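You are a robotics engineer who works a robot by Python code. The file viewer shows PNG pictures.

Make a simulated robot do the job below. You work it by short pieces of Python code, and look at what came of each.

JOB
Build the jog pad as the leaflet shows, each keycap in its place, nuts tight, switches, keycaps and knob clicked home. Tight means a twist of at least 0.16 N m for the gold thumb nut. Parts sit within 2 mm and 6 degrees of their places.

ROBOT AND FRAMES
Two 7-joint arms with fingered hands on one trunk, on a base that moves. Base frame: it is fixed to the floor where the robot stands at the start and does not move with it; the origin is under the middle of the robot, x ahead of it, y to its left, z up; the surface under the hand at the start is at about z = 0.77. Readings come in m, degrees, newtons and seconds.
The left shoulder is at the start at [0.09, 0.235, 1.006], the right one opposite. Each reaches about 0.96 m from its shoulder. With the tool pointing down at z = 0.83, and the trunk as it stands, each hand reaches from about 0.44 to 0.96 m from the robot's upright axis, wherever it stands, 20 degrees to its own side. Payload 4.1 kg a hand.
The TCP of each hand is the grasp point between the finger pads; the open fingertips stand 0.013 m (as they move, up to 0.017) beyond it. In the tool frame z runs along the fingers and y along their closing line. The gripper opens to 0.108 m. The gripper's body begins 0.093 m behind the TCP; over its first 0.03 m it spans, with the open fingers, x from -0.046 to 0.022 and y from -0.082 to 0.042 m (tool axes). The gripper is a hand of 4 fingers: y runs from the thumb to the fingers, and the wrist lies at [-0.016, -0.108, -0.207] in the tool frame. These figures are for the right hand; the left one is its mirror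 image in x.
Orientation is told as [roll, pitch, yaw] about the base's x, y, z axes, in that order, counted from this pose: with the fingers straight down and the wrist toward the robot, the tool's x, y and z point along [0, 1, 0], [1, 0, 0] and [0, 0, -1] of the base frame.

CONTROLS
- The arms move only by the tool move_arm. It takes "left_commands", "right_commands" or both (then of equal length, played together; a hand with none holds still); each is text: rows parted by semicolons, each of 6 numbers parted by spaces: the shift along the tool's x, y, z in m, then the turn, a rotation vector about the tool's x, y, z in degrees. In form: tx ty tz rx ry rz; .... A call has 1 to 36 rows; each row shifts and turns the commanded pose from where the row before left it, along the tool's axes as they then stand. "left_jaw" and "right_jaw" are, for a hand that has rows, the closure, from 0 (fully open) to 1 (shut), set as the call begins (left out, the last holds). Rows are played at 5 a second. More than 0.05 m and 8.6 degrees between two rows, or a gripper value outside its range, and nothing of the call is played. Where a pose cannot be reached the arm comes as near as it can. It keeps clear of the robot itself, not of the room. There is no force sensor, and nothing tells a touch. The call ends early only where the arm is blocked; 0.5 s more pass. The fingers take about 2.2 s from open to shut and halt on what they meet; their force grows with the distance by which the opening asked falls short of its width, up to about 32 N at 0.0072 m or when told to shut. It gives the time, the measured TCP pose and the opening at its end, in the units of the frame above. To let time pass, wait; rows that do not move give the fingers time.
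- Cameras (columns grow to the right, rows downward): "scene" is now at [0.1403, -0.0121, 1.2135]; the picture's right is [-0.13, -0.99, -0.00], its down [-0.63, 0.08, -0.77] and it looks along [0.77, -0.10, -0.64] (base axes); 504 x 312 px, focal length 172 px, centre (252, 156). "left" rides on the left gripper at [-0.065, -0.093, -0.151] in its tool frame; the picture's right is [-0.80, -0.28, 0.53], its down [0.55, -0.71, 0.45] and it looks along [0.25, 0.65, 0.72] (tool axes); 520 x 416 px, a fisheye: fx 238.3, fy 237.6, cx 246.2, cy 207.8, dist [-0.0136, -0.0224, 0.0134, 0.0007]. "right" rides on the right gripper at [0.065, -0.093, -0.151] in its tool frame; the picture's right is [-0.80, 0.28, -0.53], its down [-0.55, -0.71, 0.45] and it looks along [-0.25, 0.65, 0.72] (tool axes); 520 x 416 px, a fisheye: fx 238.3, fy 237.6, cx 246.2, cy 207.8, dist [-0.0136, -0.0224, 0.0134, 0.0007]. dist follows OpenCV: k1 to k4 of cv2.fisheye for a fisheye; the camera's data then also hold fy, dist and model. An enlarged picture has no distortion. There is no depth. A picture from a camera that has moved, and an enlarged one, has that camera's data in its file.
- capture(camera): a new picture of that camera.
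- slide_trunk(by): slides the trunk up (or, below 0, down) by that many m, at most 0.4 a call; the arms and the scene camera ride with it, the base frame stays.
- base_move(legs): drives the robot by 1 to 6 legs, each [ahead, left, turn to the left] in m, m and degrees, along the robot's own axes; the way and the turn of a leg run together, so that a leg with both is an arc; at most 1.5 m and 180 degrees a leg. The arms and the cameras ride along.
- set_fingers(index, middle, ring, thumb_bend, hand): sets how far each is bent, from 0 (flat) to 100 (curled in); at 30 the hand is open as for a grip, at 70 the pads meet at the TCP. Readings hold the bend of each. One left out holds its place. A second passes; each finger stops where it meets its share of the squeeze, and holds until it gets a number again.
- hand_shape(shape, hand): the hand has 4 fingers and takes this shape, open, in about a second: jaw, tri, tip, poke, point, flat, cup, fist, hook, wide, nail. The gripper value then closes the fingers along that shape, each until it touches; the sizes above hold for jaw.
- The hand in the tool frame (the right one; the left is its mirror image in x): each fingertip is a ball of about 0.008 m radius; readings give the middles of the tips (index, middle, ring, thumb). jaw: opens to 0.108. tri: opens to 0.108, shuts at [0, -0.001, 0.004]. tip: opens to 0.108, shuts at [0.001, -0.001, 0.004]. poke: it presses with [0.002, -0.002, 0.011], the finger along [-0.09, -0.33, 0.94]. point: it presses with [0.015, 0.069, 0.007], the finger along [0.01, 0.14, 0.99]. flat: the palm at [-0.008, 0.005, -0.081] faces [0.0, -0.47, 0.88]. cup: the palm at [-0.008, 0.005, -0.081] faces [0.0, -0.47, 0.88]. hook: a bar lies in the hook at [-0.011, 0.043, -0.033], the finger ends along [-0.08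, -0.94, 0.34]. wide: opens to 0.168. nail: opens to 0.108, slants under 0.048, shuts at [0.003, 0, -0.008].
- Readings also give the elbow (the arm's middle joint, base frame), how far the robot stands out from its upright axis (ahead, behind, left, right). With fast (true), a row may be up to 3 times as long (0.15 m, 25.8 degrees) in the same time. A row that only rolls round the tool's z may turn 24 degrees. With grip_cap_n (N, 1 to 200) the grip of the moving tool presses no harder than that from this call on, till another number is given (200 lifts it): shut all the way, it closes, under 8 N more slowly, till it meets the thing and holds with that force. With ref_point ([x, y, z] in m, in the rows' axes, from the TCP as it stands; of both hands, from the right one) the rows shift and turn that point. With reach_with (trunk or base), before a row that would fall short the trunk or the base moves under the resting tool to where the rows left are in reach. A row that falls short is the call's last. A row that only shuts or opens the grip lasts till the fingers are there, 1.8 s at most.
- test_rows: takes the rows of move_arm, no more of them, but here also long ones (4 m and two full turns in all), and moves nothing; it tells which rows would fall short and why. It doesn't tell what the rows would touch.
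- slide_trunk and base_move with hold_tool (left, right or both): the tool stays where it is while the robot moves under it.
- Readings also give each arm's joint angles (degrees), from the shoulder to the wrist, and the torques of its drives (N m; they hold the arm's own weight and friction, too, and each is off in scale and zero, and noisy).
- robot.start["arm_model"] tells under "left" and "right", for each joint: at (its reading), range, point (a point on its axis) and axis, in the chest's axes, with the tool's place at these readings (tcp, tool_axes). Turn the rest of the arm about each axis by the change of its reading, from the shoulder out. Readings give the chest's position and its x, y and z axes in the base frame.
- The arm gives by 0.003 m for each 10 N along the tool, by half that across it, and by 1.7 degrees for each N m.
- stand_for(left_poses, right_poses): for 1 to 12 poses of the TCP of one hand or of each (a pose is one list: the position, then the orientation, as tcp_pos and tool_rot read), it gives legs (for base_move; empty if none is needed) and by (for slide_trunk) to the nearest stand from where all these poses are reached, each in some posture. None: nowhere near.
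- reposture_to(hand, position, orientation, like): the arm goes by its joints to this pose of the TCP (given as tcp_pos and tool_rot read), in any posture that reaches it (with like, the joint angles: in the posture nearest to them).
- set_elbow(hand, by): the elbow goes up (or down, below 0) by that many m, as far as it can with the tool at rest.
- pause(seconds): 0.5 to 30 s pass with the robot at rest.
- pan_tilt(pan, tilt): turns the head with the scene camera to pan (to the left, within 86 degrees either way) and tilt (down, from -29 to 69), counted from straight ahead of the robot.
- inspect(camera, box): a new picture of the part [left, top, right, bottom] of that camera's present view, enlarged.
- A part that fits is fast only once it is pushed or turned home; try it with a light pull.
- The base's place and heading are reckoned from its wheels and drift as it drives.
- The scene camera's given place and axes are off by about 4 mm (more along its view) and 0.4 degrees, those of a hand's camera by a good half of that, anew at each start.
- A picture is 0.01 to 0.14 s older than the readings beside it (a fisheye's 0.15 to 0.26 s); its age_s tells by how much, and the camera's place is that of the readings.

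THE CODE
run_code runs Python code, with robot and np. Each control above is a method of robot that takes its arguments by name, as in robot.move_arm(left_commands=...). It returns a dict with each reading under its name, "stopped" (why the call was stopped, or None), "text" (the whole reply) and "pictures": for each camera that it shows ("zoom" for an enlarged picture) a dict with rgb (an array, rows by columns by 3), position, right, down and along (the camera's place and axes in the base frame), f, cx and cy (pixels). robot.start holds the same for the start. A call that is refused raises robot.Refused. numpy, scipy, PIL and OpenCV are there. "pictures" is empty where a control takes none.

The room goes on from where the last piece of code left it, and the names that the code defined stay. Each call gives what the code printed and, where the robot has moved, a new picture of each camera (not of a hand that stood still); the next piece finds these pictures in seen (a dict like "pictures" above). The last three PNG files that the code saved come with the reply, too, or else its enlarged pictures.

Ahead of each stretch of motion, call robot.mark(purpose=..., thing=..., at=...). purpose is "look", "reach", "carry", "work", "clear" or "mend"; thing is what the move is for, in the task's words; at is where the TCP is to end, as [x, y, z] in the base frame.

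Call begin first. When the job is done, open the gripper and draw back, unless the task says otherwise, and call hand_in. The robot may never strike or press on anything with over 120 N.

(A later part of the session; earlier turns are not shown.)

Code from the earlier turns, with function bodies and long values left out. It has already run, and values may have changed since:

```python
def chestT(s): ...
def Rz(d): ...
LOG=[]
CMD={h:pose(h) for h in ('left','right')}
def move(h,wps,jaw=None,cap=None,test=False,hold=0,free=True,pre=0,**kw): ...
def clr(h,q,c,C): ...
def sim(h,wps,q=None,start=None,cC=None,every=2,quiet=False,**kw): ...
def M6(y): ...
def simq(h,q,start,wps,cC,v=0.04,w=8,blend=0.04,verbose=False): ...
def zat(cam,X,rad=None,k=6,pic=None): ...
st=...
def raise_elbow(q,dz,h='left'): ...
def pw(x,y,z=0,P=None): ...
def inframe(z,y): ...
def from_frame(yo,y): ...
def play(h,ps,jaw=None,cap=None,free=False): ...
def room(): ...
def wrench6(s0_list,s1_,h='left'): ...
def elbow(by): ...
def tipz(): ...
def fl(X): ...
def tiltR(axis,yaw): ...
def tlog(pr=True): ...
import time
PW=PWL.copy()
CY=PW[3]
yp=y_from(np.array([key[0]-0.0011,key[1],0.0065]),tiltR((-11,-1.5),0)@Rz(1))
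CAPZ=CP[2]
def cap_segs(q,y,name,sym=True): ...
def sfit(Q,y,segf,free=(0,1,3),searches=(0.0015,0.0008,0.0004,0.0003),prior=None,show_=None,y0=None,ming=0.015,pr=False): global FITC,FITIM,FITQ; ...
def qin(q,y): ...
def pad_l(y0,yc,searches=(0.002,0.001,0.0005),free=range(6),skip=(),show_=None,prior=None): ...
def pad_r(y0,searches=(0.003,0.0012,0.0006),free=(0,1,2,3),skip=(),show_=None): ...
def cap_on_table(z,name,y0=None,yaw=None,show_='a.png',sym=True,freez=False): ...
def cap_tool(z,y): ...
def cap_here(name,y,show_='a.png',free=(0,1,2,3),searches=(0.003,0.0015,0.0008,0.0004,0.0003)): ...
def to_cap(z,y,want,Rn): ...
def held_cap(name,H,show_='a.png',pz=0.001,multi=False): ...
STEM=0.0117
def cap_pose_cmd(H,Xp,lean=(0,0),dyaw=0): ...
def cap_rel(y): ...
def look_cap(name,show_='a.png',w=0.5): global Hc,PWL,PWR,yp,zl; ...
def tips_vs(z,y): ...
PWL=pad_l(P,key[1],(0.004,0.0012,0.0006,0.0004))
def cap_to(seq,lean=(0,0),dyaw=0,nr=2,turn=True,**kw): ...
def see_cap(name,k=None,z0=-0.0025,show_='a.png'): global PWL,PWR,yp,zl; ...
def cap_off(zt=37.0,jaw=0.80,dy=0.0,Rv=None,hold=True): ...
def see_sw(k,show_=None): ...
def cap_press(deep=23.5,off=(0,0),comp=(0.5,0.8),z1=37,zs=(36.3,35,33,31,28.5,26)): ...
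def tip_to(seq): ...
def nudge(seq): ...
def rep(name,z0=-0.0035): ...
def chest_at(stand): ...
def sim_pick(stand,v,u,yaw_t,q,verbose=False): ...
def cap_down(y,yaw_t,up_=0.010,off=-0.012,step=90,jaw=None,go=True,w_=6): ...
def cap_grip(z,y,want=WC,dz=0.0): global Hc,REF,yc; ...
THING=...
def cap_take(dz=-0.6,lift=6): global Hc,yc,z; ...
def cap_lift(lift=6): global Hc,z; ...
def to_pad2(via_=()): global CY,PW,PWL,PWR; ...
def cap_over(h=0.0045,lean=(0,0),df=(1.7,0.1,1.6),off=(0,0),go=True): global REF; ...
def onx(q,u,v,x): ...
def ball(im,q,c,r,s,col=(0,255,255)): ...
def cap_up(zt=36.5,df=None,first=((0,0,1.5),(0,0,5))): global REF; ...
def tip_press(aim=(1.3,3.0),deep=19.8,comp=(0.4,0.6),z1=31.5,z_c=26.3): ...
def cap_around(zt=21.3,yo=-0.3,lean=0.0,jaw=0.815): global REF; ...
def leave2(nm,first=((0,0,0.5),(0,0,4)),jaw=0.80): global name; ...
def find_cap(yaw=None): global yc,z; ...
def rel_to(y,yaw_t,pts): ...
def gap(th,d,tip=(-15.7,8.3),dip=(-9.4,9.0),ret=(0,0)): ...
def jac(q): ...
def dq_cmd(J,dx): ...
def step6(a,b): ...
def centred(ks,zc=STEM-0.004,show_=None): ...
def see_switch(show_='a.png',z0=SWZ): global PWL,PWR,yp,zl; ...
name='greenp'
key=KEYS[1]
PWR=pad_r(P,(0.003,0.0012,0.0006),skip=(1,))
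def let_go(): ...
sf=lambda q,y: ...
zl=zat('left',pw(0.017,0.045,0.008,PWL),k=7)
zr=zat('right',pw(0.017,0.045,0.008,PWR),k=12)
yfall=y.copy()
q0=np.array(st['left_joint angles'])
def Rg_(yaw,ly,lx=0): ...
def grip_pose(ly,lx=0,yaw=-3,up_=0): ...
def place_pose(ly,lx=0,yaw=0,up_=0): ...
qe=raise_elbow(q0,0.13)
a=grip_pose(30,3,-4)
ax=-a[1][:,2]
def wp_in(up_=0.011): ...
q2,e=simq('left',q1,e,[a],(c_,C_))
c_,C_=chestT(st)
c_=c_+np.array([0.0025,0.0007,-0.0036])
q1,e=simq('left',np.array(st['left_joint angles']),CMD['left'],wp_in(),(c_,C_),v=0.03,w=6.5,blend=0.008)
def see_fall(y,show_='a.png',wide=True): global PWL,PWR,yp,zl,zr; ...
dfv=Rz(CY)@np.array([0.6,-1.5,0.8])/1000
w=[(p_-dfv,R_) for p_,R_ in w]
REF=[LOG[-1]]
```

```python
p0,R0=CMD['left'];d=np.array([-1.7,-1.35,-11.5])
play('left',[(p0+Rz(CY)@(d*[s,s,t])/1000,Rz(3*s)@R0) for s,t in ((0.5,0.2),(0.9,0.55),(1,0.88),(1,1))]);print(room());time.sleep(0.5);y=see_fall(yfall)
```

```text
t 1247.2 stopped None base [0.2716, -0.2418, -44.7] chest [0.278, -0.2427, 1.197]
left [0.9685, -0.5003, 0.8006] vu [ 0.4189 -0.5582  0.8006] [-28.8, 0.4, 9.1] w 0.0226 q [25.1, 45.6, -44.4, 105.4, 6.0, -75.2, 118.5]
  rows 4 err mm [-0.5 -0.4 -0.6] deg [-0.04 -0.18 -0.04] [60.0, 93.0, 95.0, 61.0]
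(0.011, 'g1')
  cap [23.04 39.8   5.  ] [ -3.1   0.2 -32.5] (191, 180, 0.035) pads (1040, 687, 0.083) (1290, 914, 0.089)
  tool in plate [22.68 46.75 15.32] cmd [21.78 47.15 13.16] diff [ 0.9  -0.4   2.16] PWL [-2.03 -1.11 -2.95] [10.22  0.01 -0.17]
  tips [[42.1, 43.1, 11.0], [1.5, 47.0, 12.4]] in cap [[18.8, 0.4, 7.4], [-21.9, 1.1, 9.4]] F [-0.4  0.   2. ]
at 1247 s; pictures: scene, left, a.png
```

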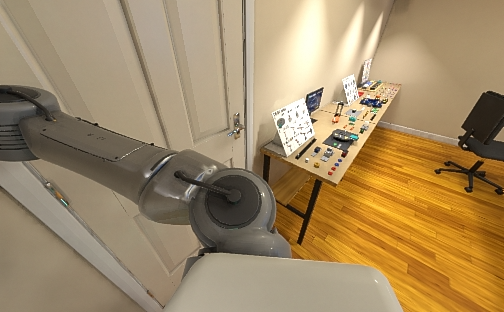

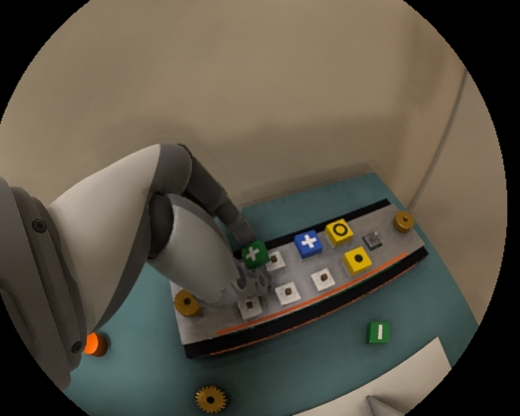

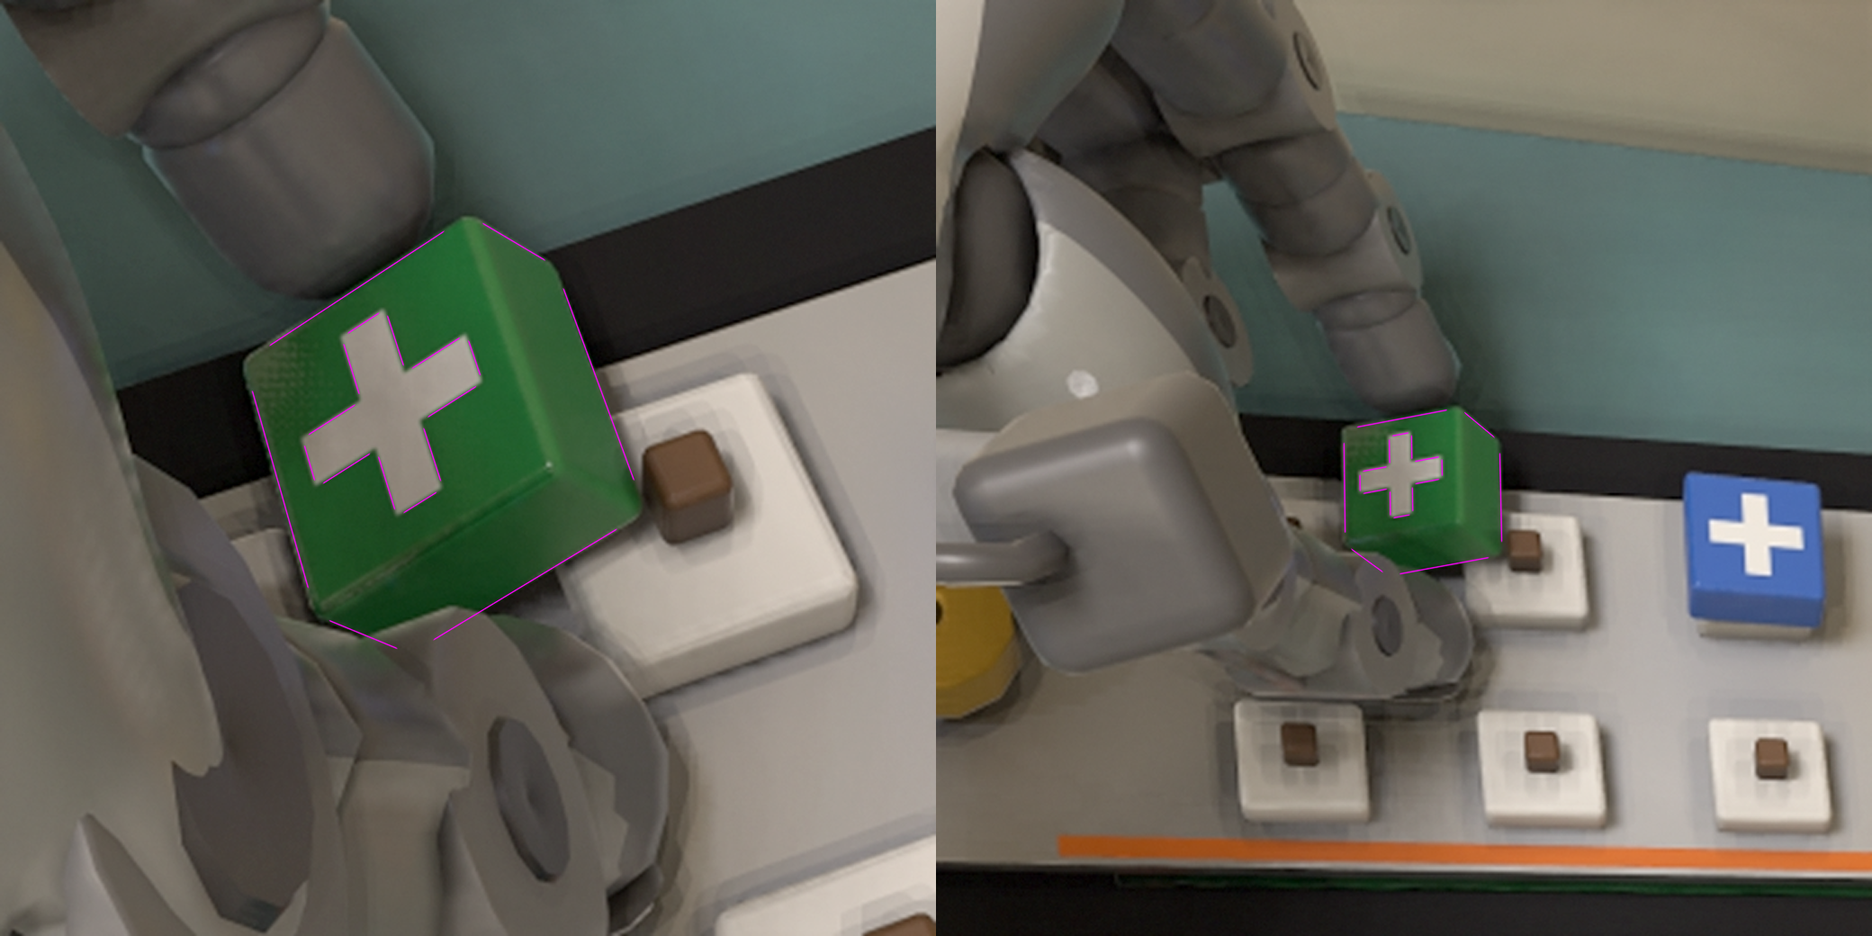

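```python
p0,R0=CMD['left'];p1=p0+Rz(CY)@np.array([0.5,-0.7,0.0])/1000;REF=[LOG[-1]]
play('left',[(p1,R0)]*5,jaw=1.0,cap=5);time.sleep(0.4);print(st['left_fingertips']);y=see_fall(y)
```

```text
t 1248.7 stopped None base [0.2716, -0.2418, -44.7] chest [0.2789, -0.2413, 1.198]
left [0.9697, -0.5018, 0.802] vu [ 0.4199 -0.5598  0.802 ] [-28.7, 0.4, 9.1] w 0.0115 q [25.5, 46.0, -45.1, 105.2, 6.3, -75.0, 119.1]
  rows 5 err mm [ 0.1 -1.3  0.8] deg [ 0.06 -0.16 -0.04] [64.0, 96.0, 99.0, 65.0]
[[-0.0009, 0.0138, 0.0049], [0.0091, -0.0029, -0.0569], [0.0274, -0.0063, -0.0657], [-0.0001, -0.0175, 0.0029]]
  cap [20.73 40.1   5.47] [ -1.9   2.2 -28.8] (157, 139, 0.044) pads (1018, 724, 0.084) (1281, 920, 0.09)
  tool in plate [23.4  46.07 14.47] cmd [22.28 46.45 13.16] diff [ 1.12 -0.38  1.32] PWL [-2.4  -1.6  -0.97] [10.17 -0.08 -0.14]
  tips [[37.1, 42.7, 10.5], [5.9, 44.9, 12.1]] in cap [[16.1, 0.0, 6.5], [-15.2, 0.9, 7.4]] F [ 0.5 -0.2 -1.8]
at 1249 s; pictures: scene, left, a.png
```

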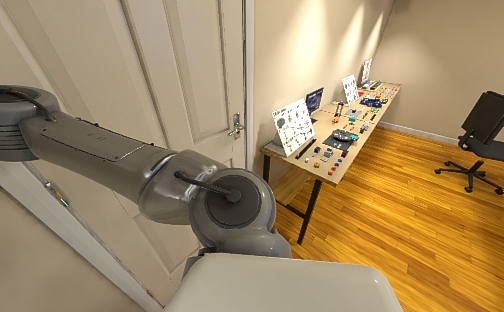

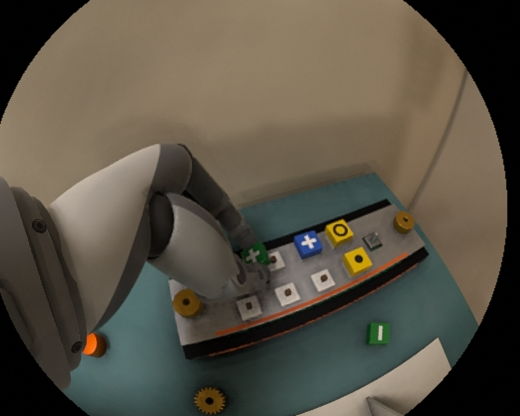

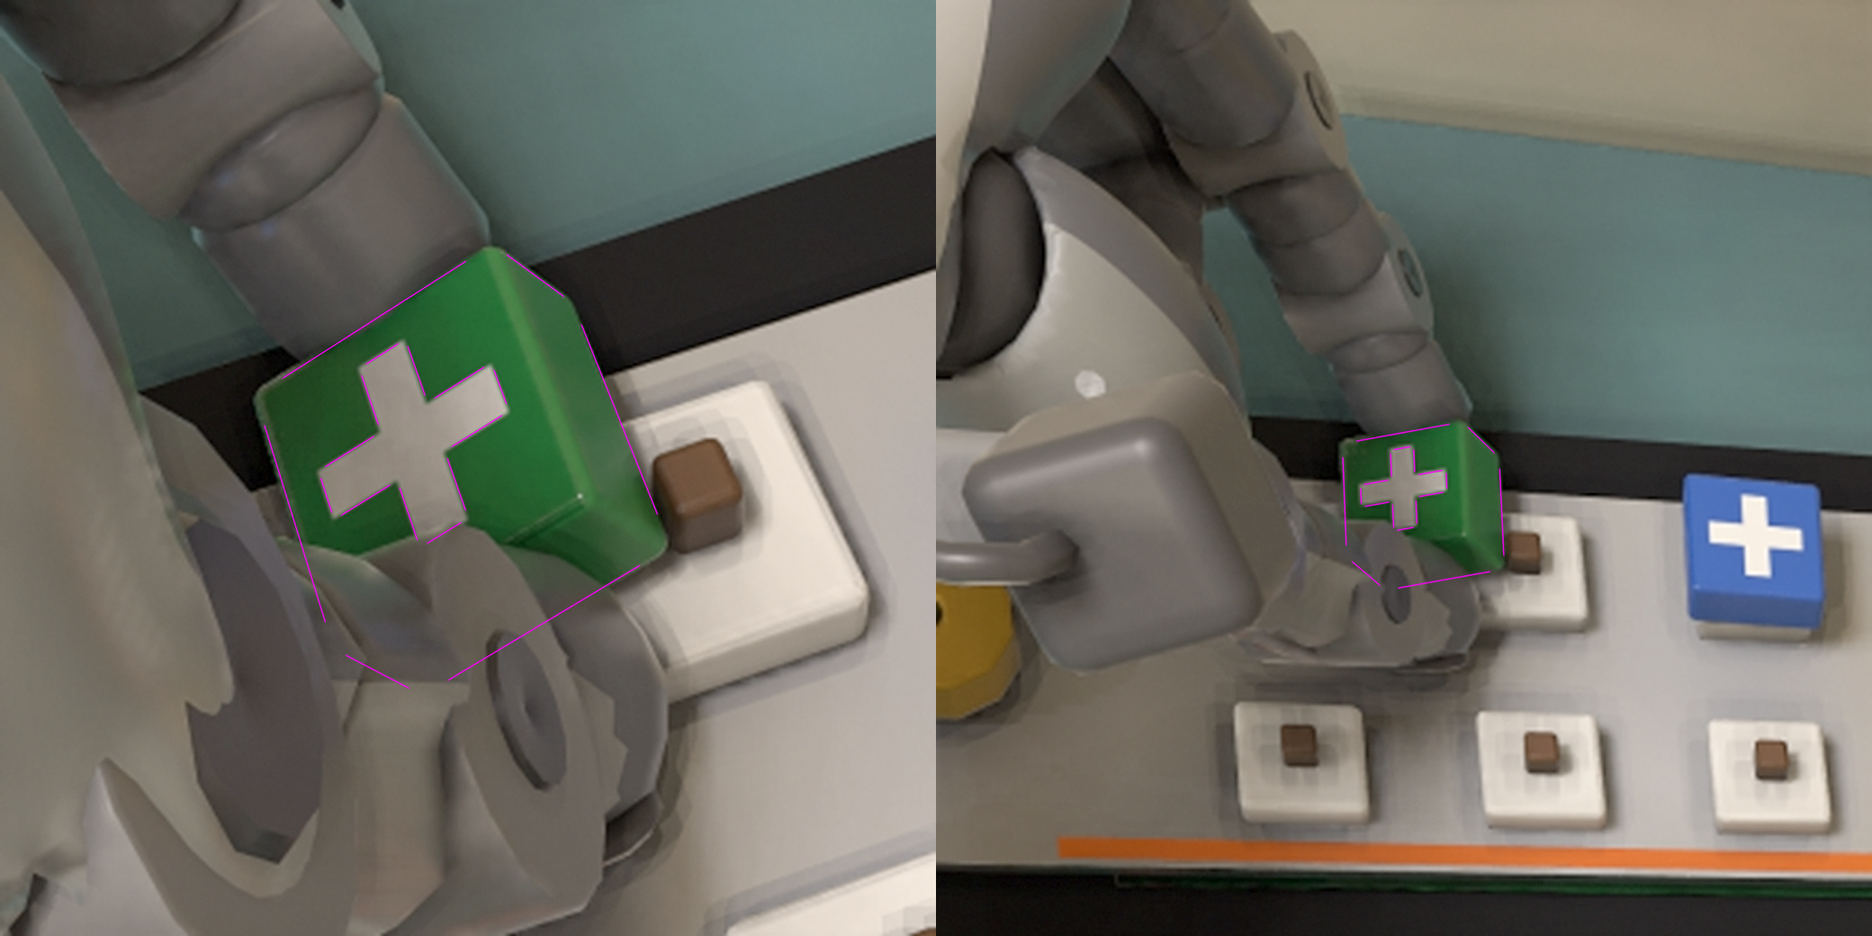

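```python
Hc=cap_tool(zl,from_frame(y,PWL))[:2];print(np.round(Hc[0]*1000,1),np.round(np.degrees(Hc[1][:2,2]),1),cap_tool(zl,from_frame(y,PWL))[2])
c_,C_=chestT(st);c_=c_+np.array([0.0025,0.0007,-0.0036]);q0=np.array(st['left_joint angles'])
def cap_pose_x(H,Xp,lean=(0,0),dyaw=0):
    Mc=tiltR(lean,CY)@Rz(CY+dyaw);R=Mc@H[1].T;return pw(*Xp)+Mc@[0,0,CAPZ]-R@H[0],R
p0,R0=CMD['left']
for dz in (0,0.04):
  qe=raise_elbow(q0,dz) if dz else q0
  for lean in ((0,6),(0,12),(4,8),(4,12)):
    for dy in (0,-3):
        b=cap_pose_x(Hc,[*key,STEM-0.001],lean,dy);print(dz,lean,dy,end='')
        q2,e=simq('left',qe,CMD['left'],[(p0+[0,0,0.016],R0),(b[0]+[0,0,0.01],b[1]),b],(c_,C_),v=0.02,w=5,blend=0.008)
```

```text
[-0.9 -2.2  0.9] [0.1 1.9] 0.06285677203609907
0 (0, 6) 0  n 8 worst (-0.002, 'leaf', 0, 6) margin 16 maxstep 5 end [ 40  40 -52  97  17 -98 108] 
0 (0, 6) -3  n 8 worst (0.0, 'leaf', 0, 5) margin 19 maxstep 4 end [ 40  41 -53  98  17 -96 107] 
0 (0, 12) 0  n 7 worst (0.001, 'leaf', 0, 5) margin 21 maxstep 5 end [ 37  42 -51 100  14 -94 111] 
0 (0, 12) -3  n 7 worst (0.003, 'leaf', 0, 5) margin 23 maxstep 4 end [ 37  43 -51 101  14 -91 110] 
0 (4, 8) 0  n 8 worst (0.004, 'leaf', 0, 5) margin 19 maxstep 4 end [ 39  41 -50  98  21 -95 108] 
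0 (4, 8) -3  n 8 worst (0.006, 'leaf', 0, 5) margin 21 maxstep 4 end [ 39  42 -51  99  21 -93 106] 
0 (4, 12) 0  n 7 worst (0.007, 'leaf', 0, 4) margin 22 maxstep 4 end [ 37  42 -49 100  19 -92 110] 
0 (4, 12) -3  n 7 worst (0.009, 'leaf', 0, 4) margin 24 maxstep 4 end [ 37  43 -50 101  18 -90 108] 
0.04 (0, 6) 0  n 8 worst (-0.001, 'leaf', 0, 6) margin 19 maxstep 5 end [ 45  45 -61  99  23 -95 115] 
0.04 (0, 6) -3  n 8 worst (0.001, 'leaf', 0, 6) margin 21 maxstep 4 end [ 45  46 -61 100  23 -93 113] 
0.04 (0, 12) 0  n 7 worst (0.003, 'leaf', 0, 5) margin 23 maxstep 5 end [ 42  46 -59 101  20 -91 118] 
0.04 (0, 12) -3  n 7 worst (0.005, 'leaf', 0, 5) margin 25 maxstep 4 end [ 42  47 -60 102  19 -89 117] 
0.04 (4, 8) 0  n 8 worst (0.006, 'leaf', 0, 5) margin 22 maxstep 4 end [ 44  46 -59  99  26 -92 115] 
0.04 (4, 8) -3  n 8 worst (0.008, 'leaf', 0, 5) margin 24 maxstep 4 end [ 44  47 -59 100  26 -90 113] 
0.04 (4, 12) 0  n 7 worst (0.008, 'leaf', 0, 5) margin 25 maxstep 4 end [ 42  47 -58 101  24 -90 117] 
0.04 (4, 12) -3  n 7 worst (0.011, 'leaf', 0, 4) margin 27 maxstep 4 end [ 42  48 -59 102  23 -87 116]
at 1249 s; pictures: none, as the robot has not moved
```

```python
pg,Rg=cap_pose_cmd(Hc,[key[0],key[1]+0.001,STEM+0.0045],(0,15));pg=pg-Rz(CY)@np.array([0.6,-1.2,1.2])/1000
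p0,R0=CMD['left'];My=Rz(CY)[:,1]
w=[(p0+My*0.002+[0,0,0.012],R0),(p0+My*0.002+[0,0,0.022],R0),(pw(0.008,0.042,0.047),Rg_(-45,20,0)),(pg+My*0.002+[0,0,0.012],Rg),(pg,Rg)]
sim('left',w,v=0.02,w=5,blend=0.006,every=4)
move('left',w,v=0.02,w=5,blend=0.006,free=False);REF=[LOG[-1]];time.sleep(0.6)
P=PWR.copy();P[4:]=0;PWR=pad_r(P,(0.005,0.003,0.0012,0.0006),skip=(1,));look_cap(name);print(room())
```

```text
0 [ 0.42  -0.557  0.809] [ 26  46 -45 106   7 -77 119] ((0.015, 'g1'), (0.039, 'leaf'), (0.028, 'back')) 
4 [ 0.415 -0.559  0.827] [ 27  51 -48 109   8 -70 109] ((0.023, 'g1'), (0.038, 'leaf'), (0.029, 'back')) 
8 [ 0.409 -0.562  0.832] [ 29  57 -52 110   8 -58  97] ((0.03, 'g1'), (0.048, 'leaf'), (0.031, 'back')) 
12 [ 0.408 -0.565  0.833] [ 32  62 -57 108  10 -43  84] ((0.051, 'g1'), (0.071, 'leaf'), (0.034, 'back')) 
16 [ 0.411 -0.568  0.829] [ 38  66 -65 104  16 -25  68] ((0.055, 'chart'), (0.067, 'back'), (0.037, 'back')) 
20 [ 0.414 -0.571  0.82 ] [ 48  68 -79  98  24 -10  55] ((0.05, 'chart'), (0.034, 'back'), (0.044, 'back')) 
21 [ 0.414 -0.572  0.814] [ 48  68 -79  97  23 -10  55] ((0.05, 'chart'), (0.034, 'back'), (0.044, 'back')) 
rows 22 worst (0.015, 'g1', 0, 0) end [ 48  68 -79  97  23 -10  55] 
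t 1253.6 stopped None base [0.2716, -0.2418, -44.7] chest [0.2794, -0.2411, 1.1978]
left [0.9642, -0.5166, 0.8137] vu [ 0.4124 -0.5738  0.8137] [0.4, -16.5, -79.9] w 0.0123 q [47.1, 67.7, -78.2, 97.6, 23.7, -9.7, 53.4]
  rows 22 err mm [-1.  -1.6 -0.4] deg [ 0.24 -0.27 -0.02] [64.0, 96.0, 99.0, 64.0]
  CAP [-0.52  0.69  4.57] yaw -0.2 axis [-0.2 13.4] | mono [-0.53  0.71  4.59] (82, 78, 0.024) right dx,dy [ 0.13 -0.03] (82, 70, 0.051) dz -0.03 top in tool [-1.  -2.1  0.6] pad (1125, 1036, 0.074)
  F [0. 0. 0.] tips [[14.2, 17.4, 26.2], [15.4, 47.1, 19.4]]
  tool in plate [15.45 31.13 27.11] cmd [15.33 32.93 26.06] diff [ 0.12 -1.79  1.05] PWL [-0.52  2.08 -0.78] [10.32  0.06 -0.07]
(0.032, 'back')
at 1254 s; pictures: scene, left, a.png
```

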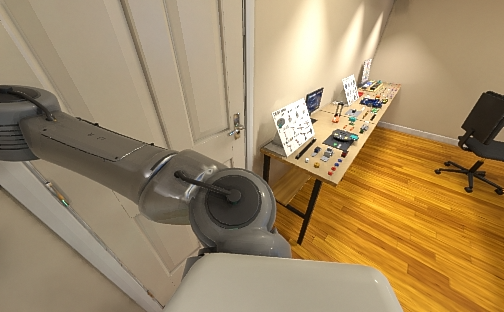

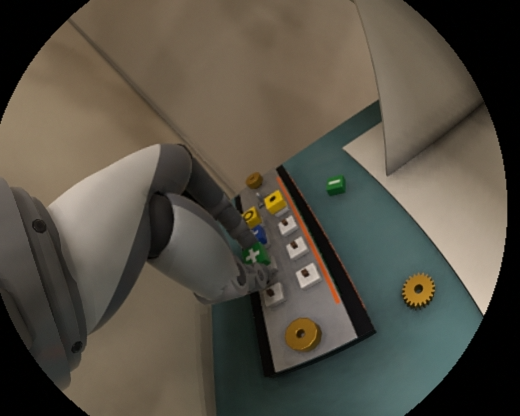

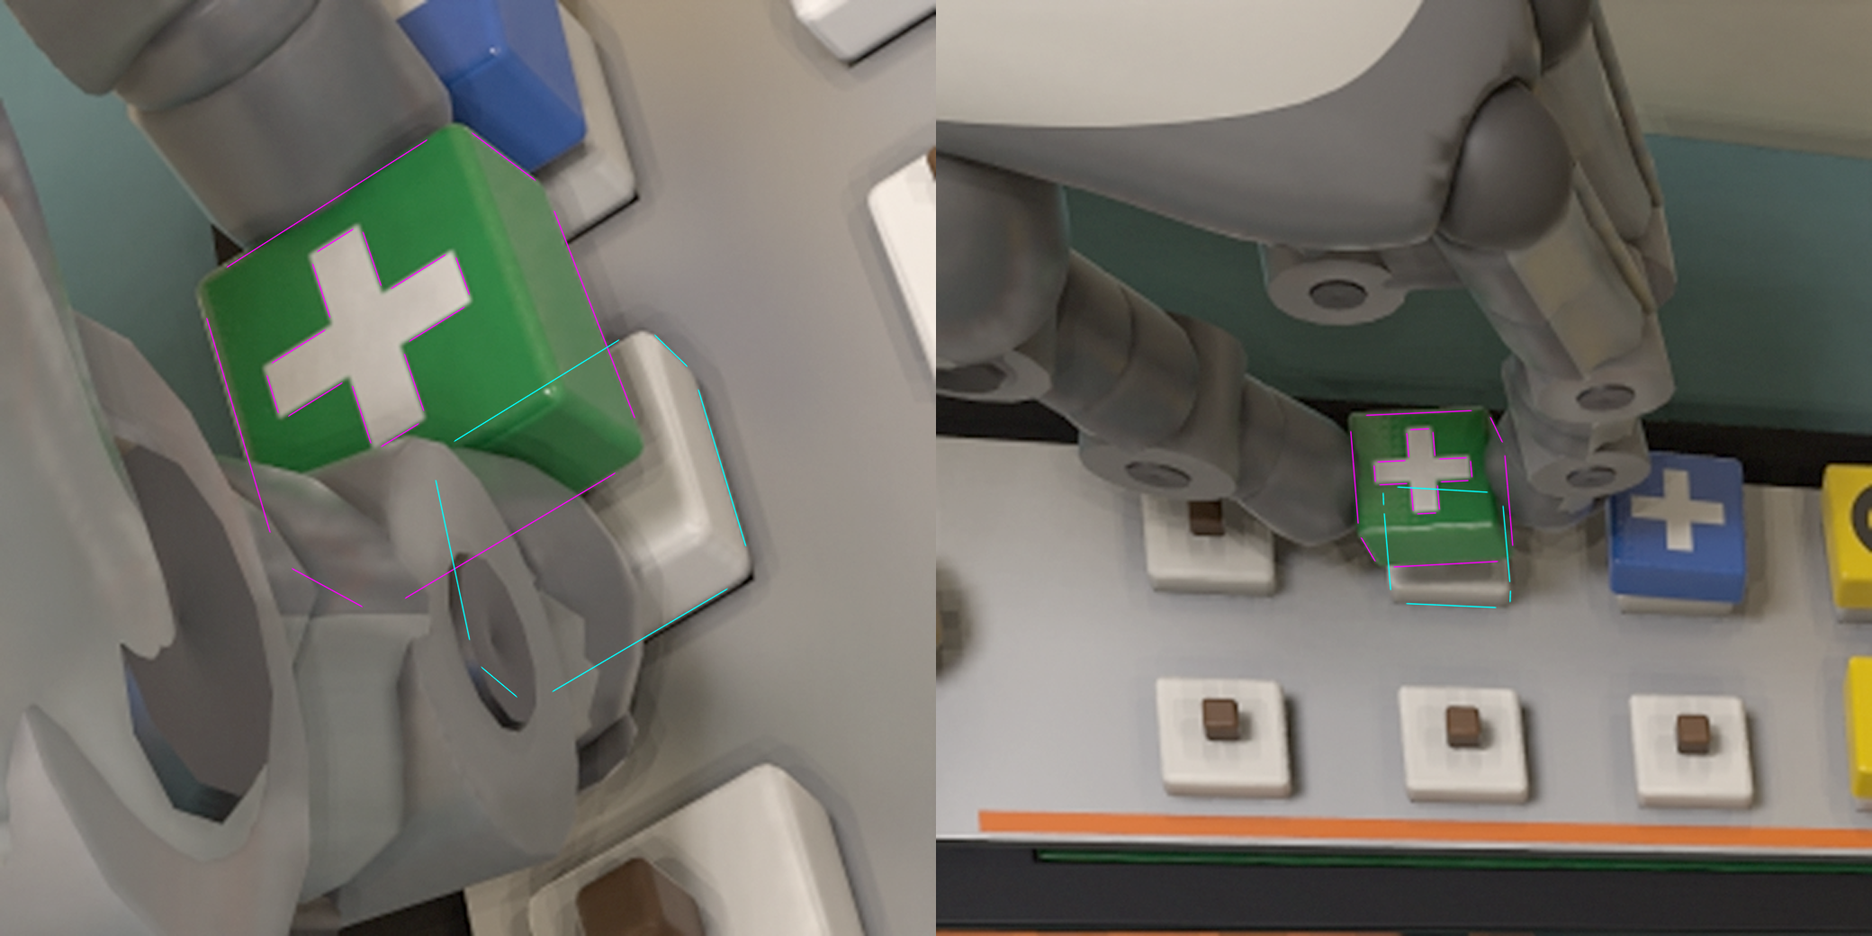

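```python
robot.mark(purpose='carry',thing=THING[name],at=fl(pw(*key,0.022)))
cap_to([(-0.1,0.8,2.8),(0,0.8,1.2),(0,0.8,0.1),(0,0.7,-0.4)],lean=(0,14));time.sleep(0.5);look_cap(name)
```

```text
t 1254.9 stopped None base [0.2716, -0.2418, -44.7] chest [0.2794, -0.2411, 1.1977]
left [0.9654, -0.5162, 0.808] vu [ 0.4137 -0.5735  0.808 ] [-0.1, -16.8, -79.8] w 0.0118 q [46.3, 67.2, -77.8, 96.6, 23.7, -8.8, 53.3]
  rows 4 err mm [-0.4 -1.4 -1.1] deg [ 0.21 -0.07 -0.18] [64.0, 96.0, 99.0, 65.0]
  CAP [ 0.17  0.43 -0.5 ] yaw -0.0 axis [ 0.1 14.6] | mono [ 0.12  0.54 -0.39] (81, 76, 0.021) right dx,dy [ 0.07 -0.22] (84, 74, 0.051) dz -0.22 top in tool [-1.  -2.4  0.7] pad (1108, 996, 0.063)
  F [-0.6 -2.  -2.1] tips [[15.0, 17.2, 21.4], [16.1, 46.8, 14.3]]
  tool in plate [16.25 30.89 22.15] cmd [15.9  33.   21.09] diff [ 0.36 -2.1   1.07] PWL [-0.35  0.17 -1.47] [10.22 -0.1  -0.15]
at 1255 s; pictures: scene, left, a.png
```

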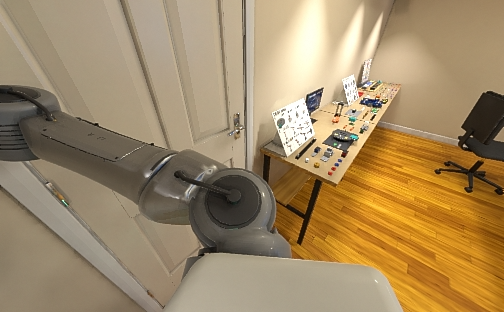

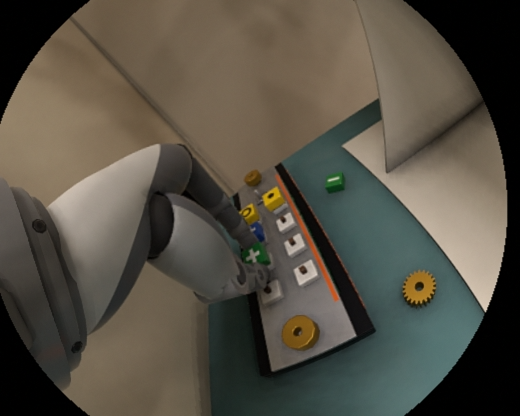

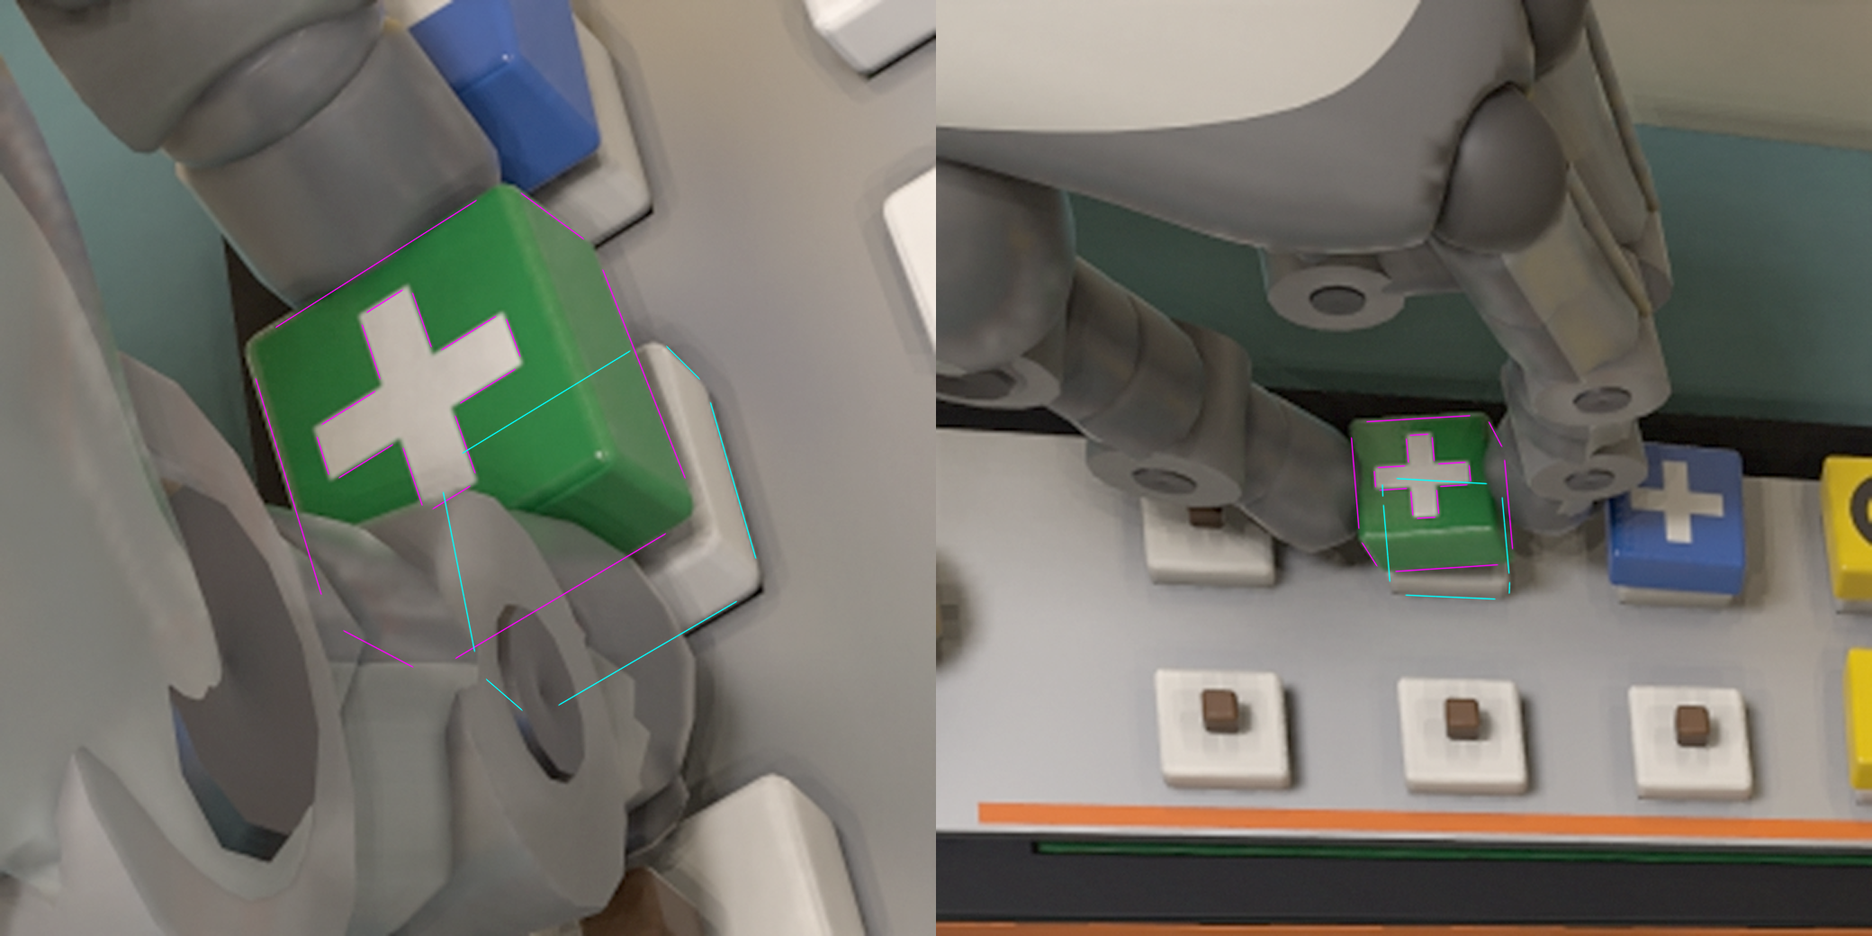

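```python
p0,R0=CMD['left'];play('left',[(p0+Rz(CY)@np.array(d)/1000,R0) for d in ((0,0.3,0.5),(0,0.9,1.1),(0,1.3,1.5))],jaw=0.835,cap=5);time.sleep(0.25);rep(name,-0.002);print(st['left_fingertips'])
```

```text
t 1256.2 stopped None base [0.2716, -0.2418, -44.7] chest [0.2793, -0.2414, 1.1978]
left [0.9656, -0.515, 0.8092] vu [ 0.414  -0.5724  0.8092] [-0.1, -16.9, -79.8] w 0.0204 q [46.4, 67.5, -77.8, 96.9, 23.8, -8.7, 53.3]
  rows 3 err mm [ 0.1 -1.4 -1.4] deg [ 0.11 -0.09 -0.18] [63.0, 97.0, 99.0, 62.0]
  cap 1 [-0.01 -0.25 -1.03] yaw 3.9 axis [0.1 5.8] (182, 169, 0.032)
  tool in plate [16.74 32.01 23.99] cmd [15.9  34.3  22.59] diff [ 0.84 -2.29  1.4 ] PWL [-0.16  0.54 -2.2 ] [10.07 -0.01  0.04]
  tips [[0.8, -15.9, 25.4], [3.3, 19.4, 15.8]] F [-0.7 -4.6 -3.1]
[[-0.001, 0.0176, 0.0038], [0.0091, -0.0029, -0.0569], [0.0274, -0.0063, -0.0657], [0.0016, -0.019, 0.0028]]
at 1256 s; pictures: scene, left, a.png
```

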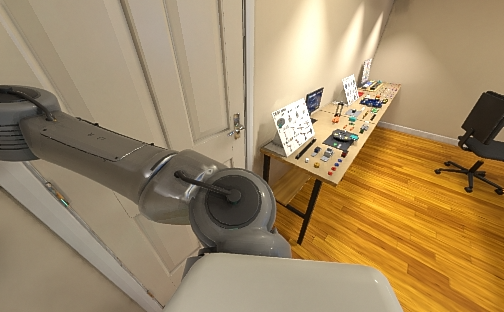

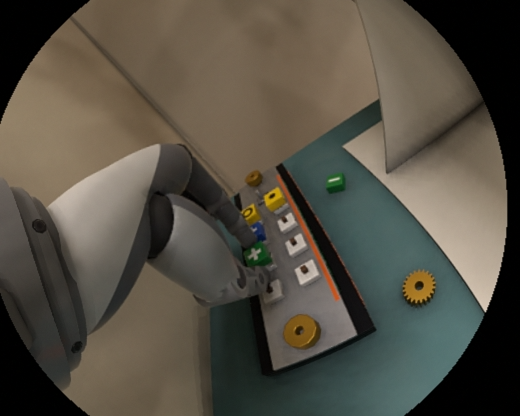

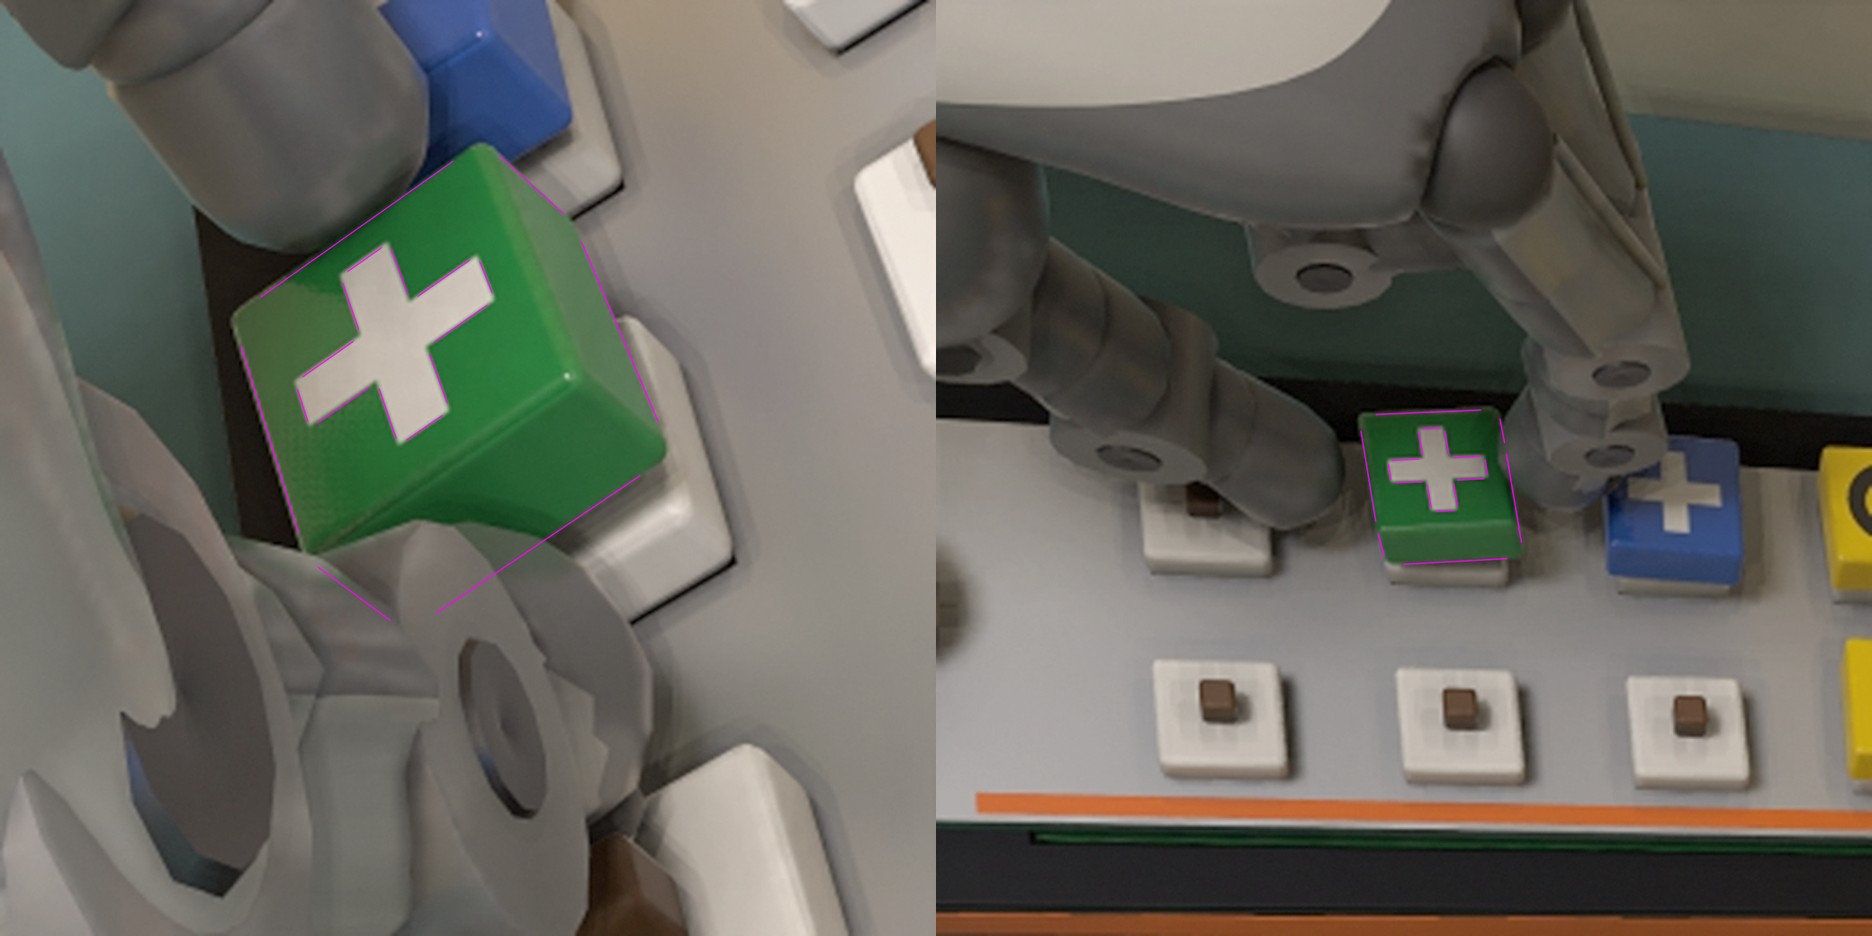

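```python
rep(name,-0.002);print(st['left_fingertips'])
```

```text
cap 1 [-0.01 -0.23 -1.  ] yaw 3.9 axis [0.2 5.7] (183, 170, 0.033)
  tool in plate [16.76 32.01 24.01] cmd [15.9  34.3  22.59] diff [ 0.86 -2.28  1.43] PWL [-0.17  0.54 -2.25] [10.06 -0.06  0.06]
  tips [[0.8, -15.9, 25.4], [3.3, 19.4, 15.9]] F [-0.7 -4.6 -3.1]
[[-0.001, 0.0176, 0.0038], [0.0091, -0.0029, -0.0569], [0.0274, -0.0063, -0.0657], [0.0016, -0.019, 0.0028]]
at 1256 s; pictures: a.png
```

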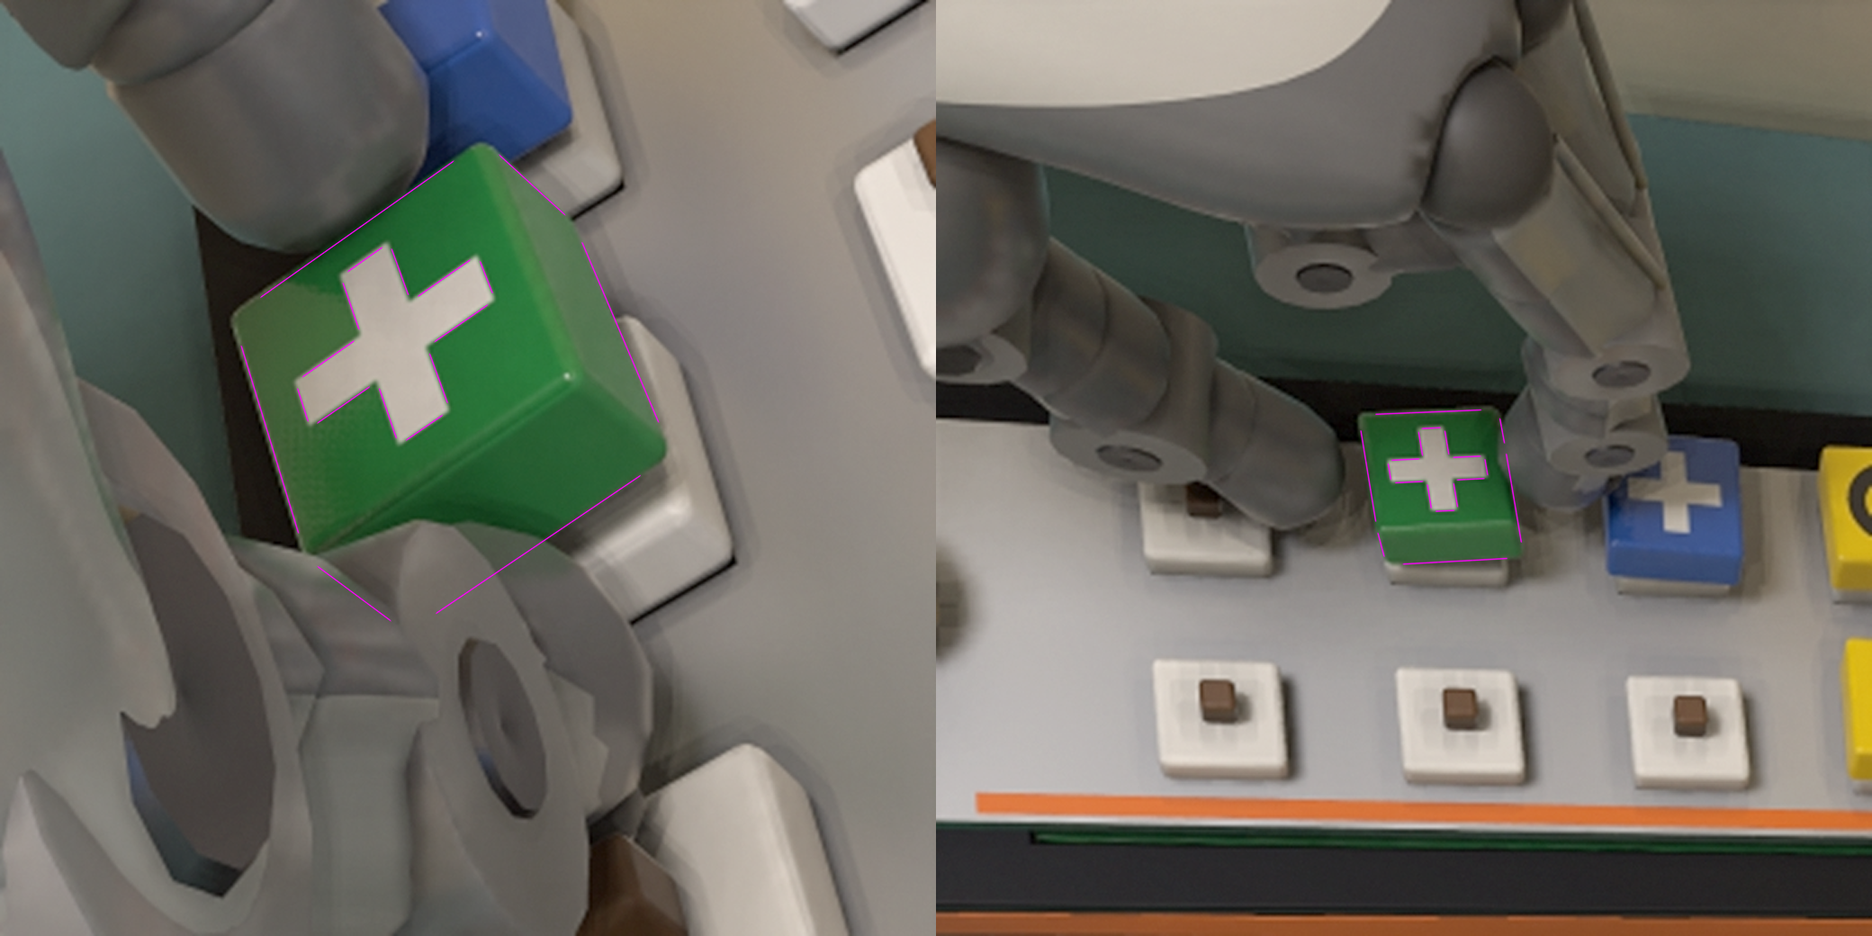

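```python
robot.mark(purpose='clear',thing=THING[name],at=fl(pw(*key,0.036)))
nudge([(0,-0.4,1.5),(0,-0.4,4.0)]);time.sleep(0.25);rep(name,-0.002);print(st['left_fingertips'])
```

```text
t 1257.1 stopped None base [0.2716, -0.2418, -44.7] chest [0.2792, -0.2411, 1.1978]
left [0.9657, -0.5148, 0.8149] vu [ 0.4141 -0.5722  0.8149] [-0.1, -16.8, -79.8] w 0.0191 q [46.9, 67.9, -78.1, 97.4, 24.1, -9.0, 53.4]
  rows 2 err mm [ 0.1 -0.8  0.3] deg [ 0.21 -0.07 -0.18] [63.0, 97.0, 99.0, 63.0]
  cap 1 [-0.11 -0.13 -2.79] yaw 0.6 axis [0.4 0. ] (180, 169, 0.03)
  tool in plate [16.42 32.46 26.49] cmd [15.9  33.9  26.59] diff [ 0.53 -1.43 -0.1 ] PWL [-0.63 -0.31  0.46] [10.16  0.06 -0.09]
  tips [[0.5, -15.5, 27.9], [2.3, 21.0, 16.6]] F [-0.3 -2.4 -0.9]
[[-0.001, 0.0176, 0.0038], [0.0091, -0.0029, -0.0569], [0.0274, -0.0063, -0.0657], [0.001, -0.0206, 0.0042]]
at 1257 s; pictures: scene, left, a.png
```

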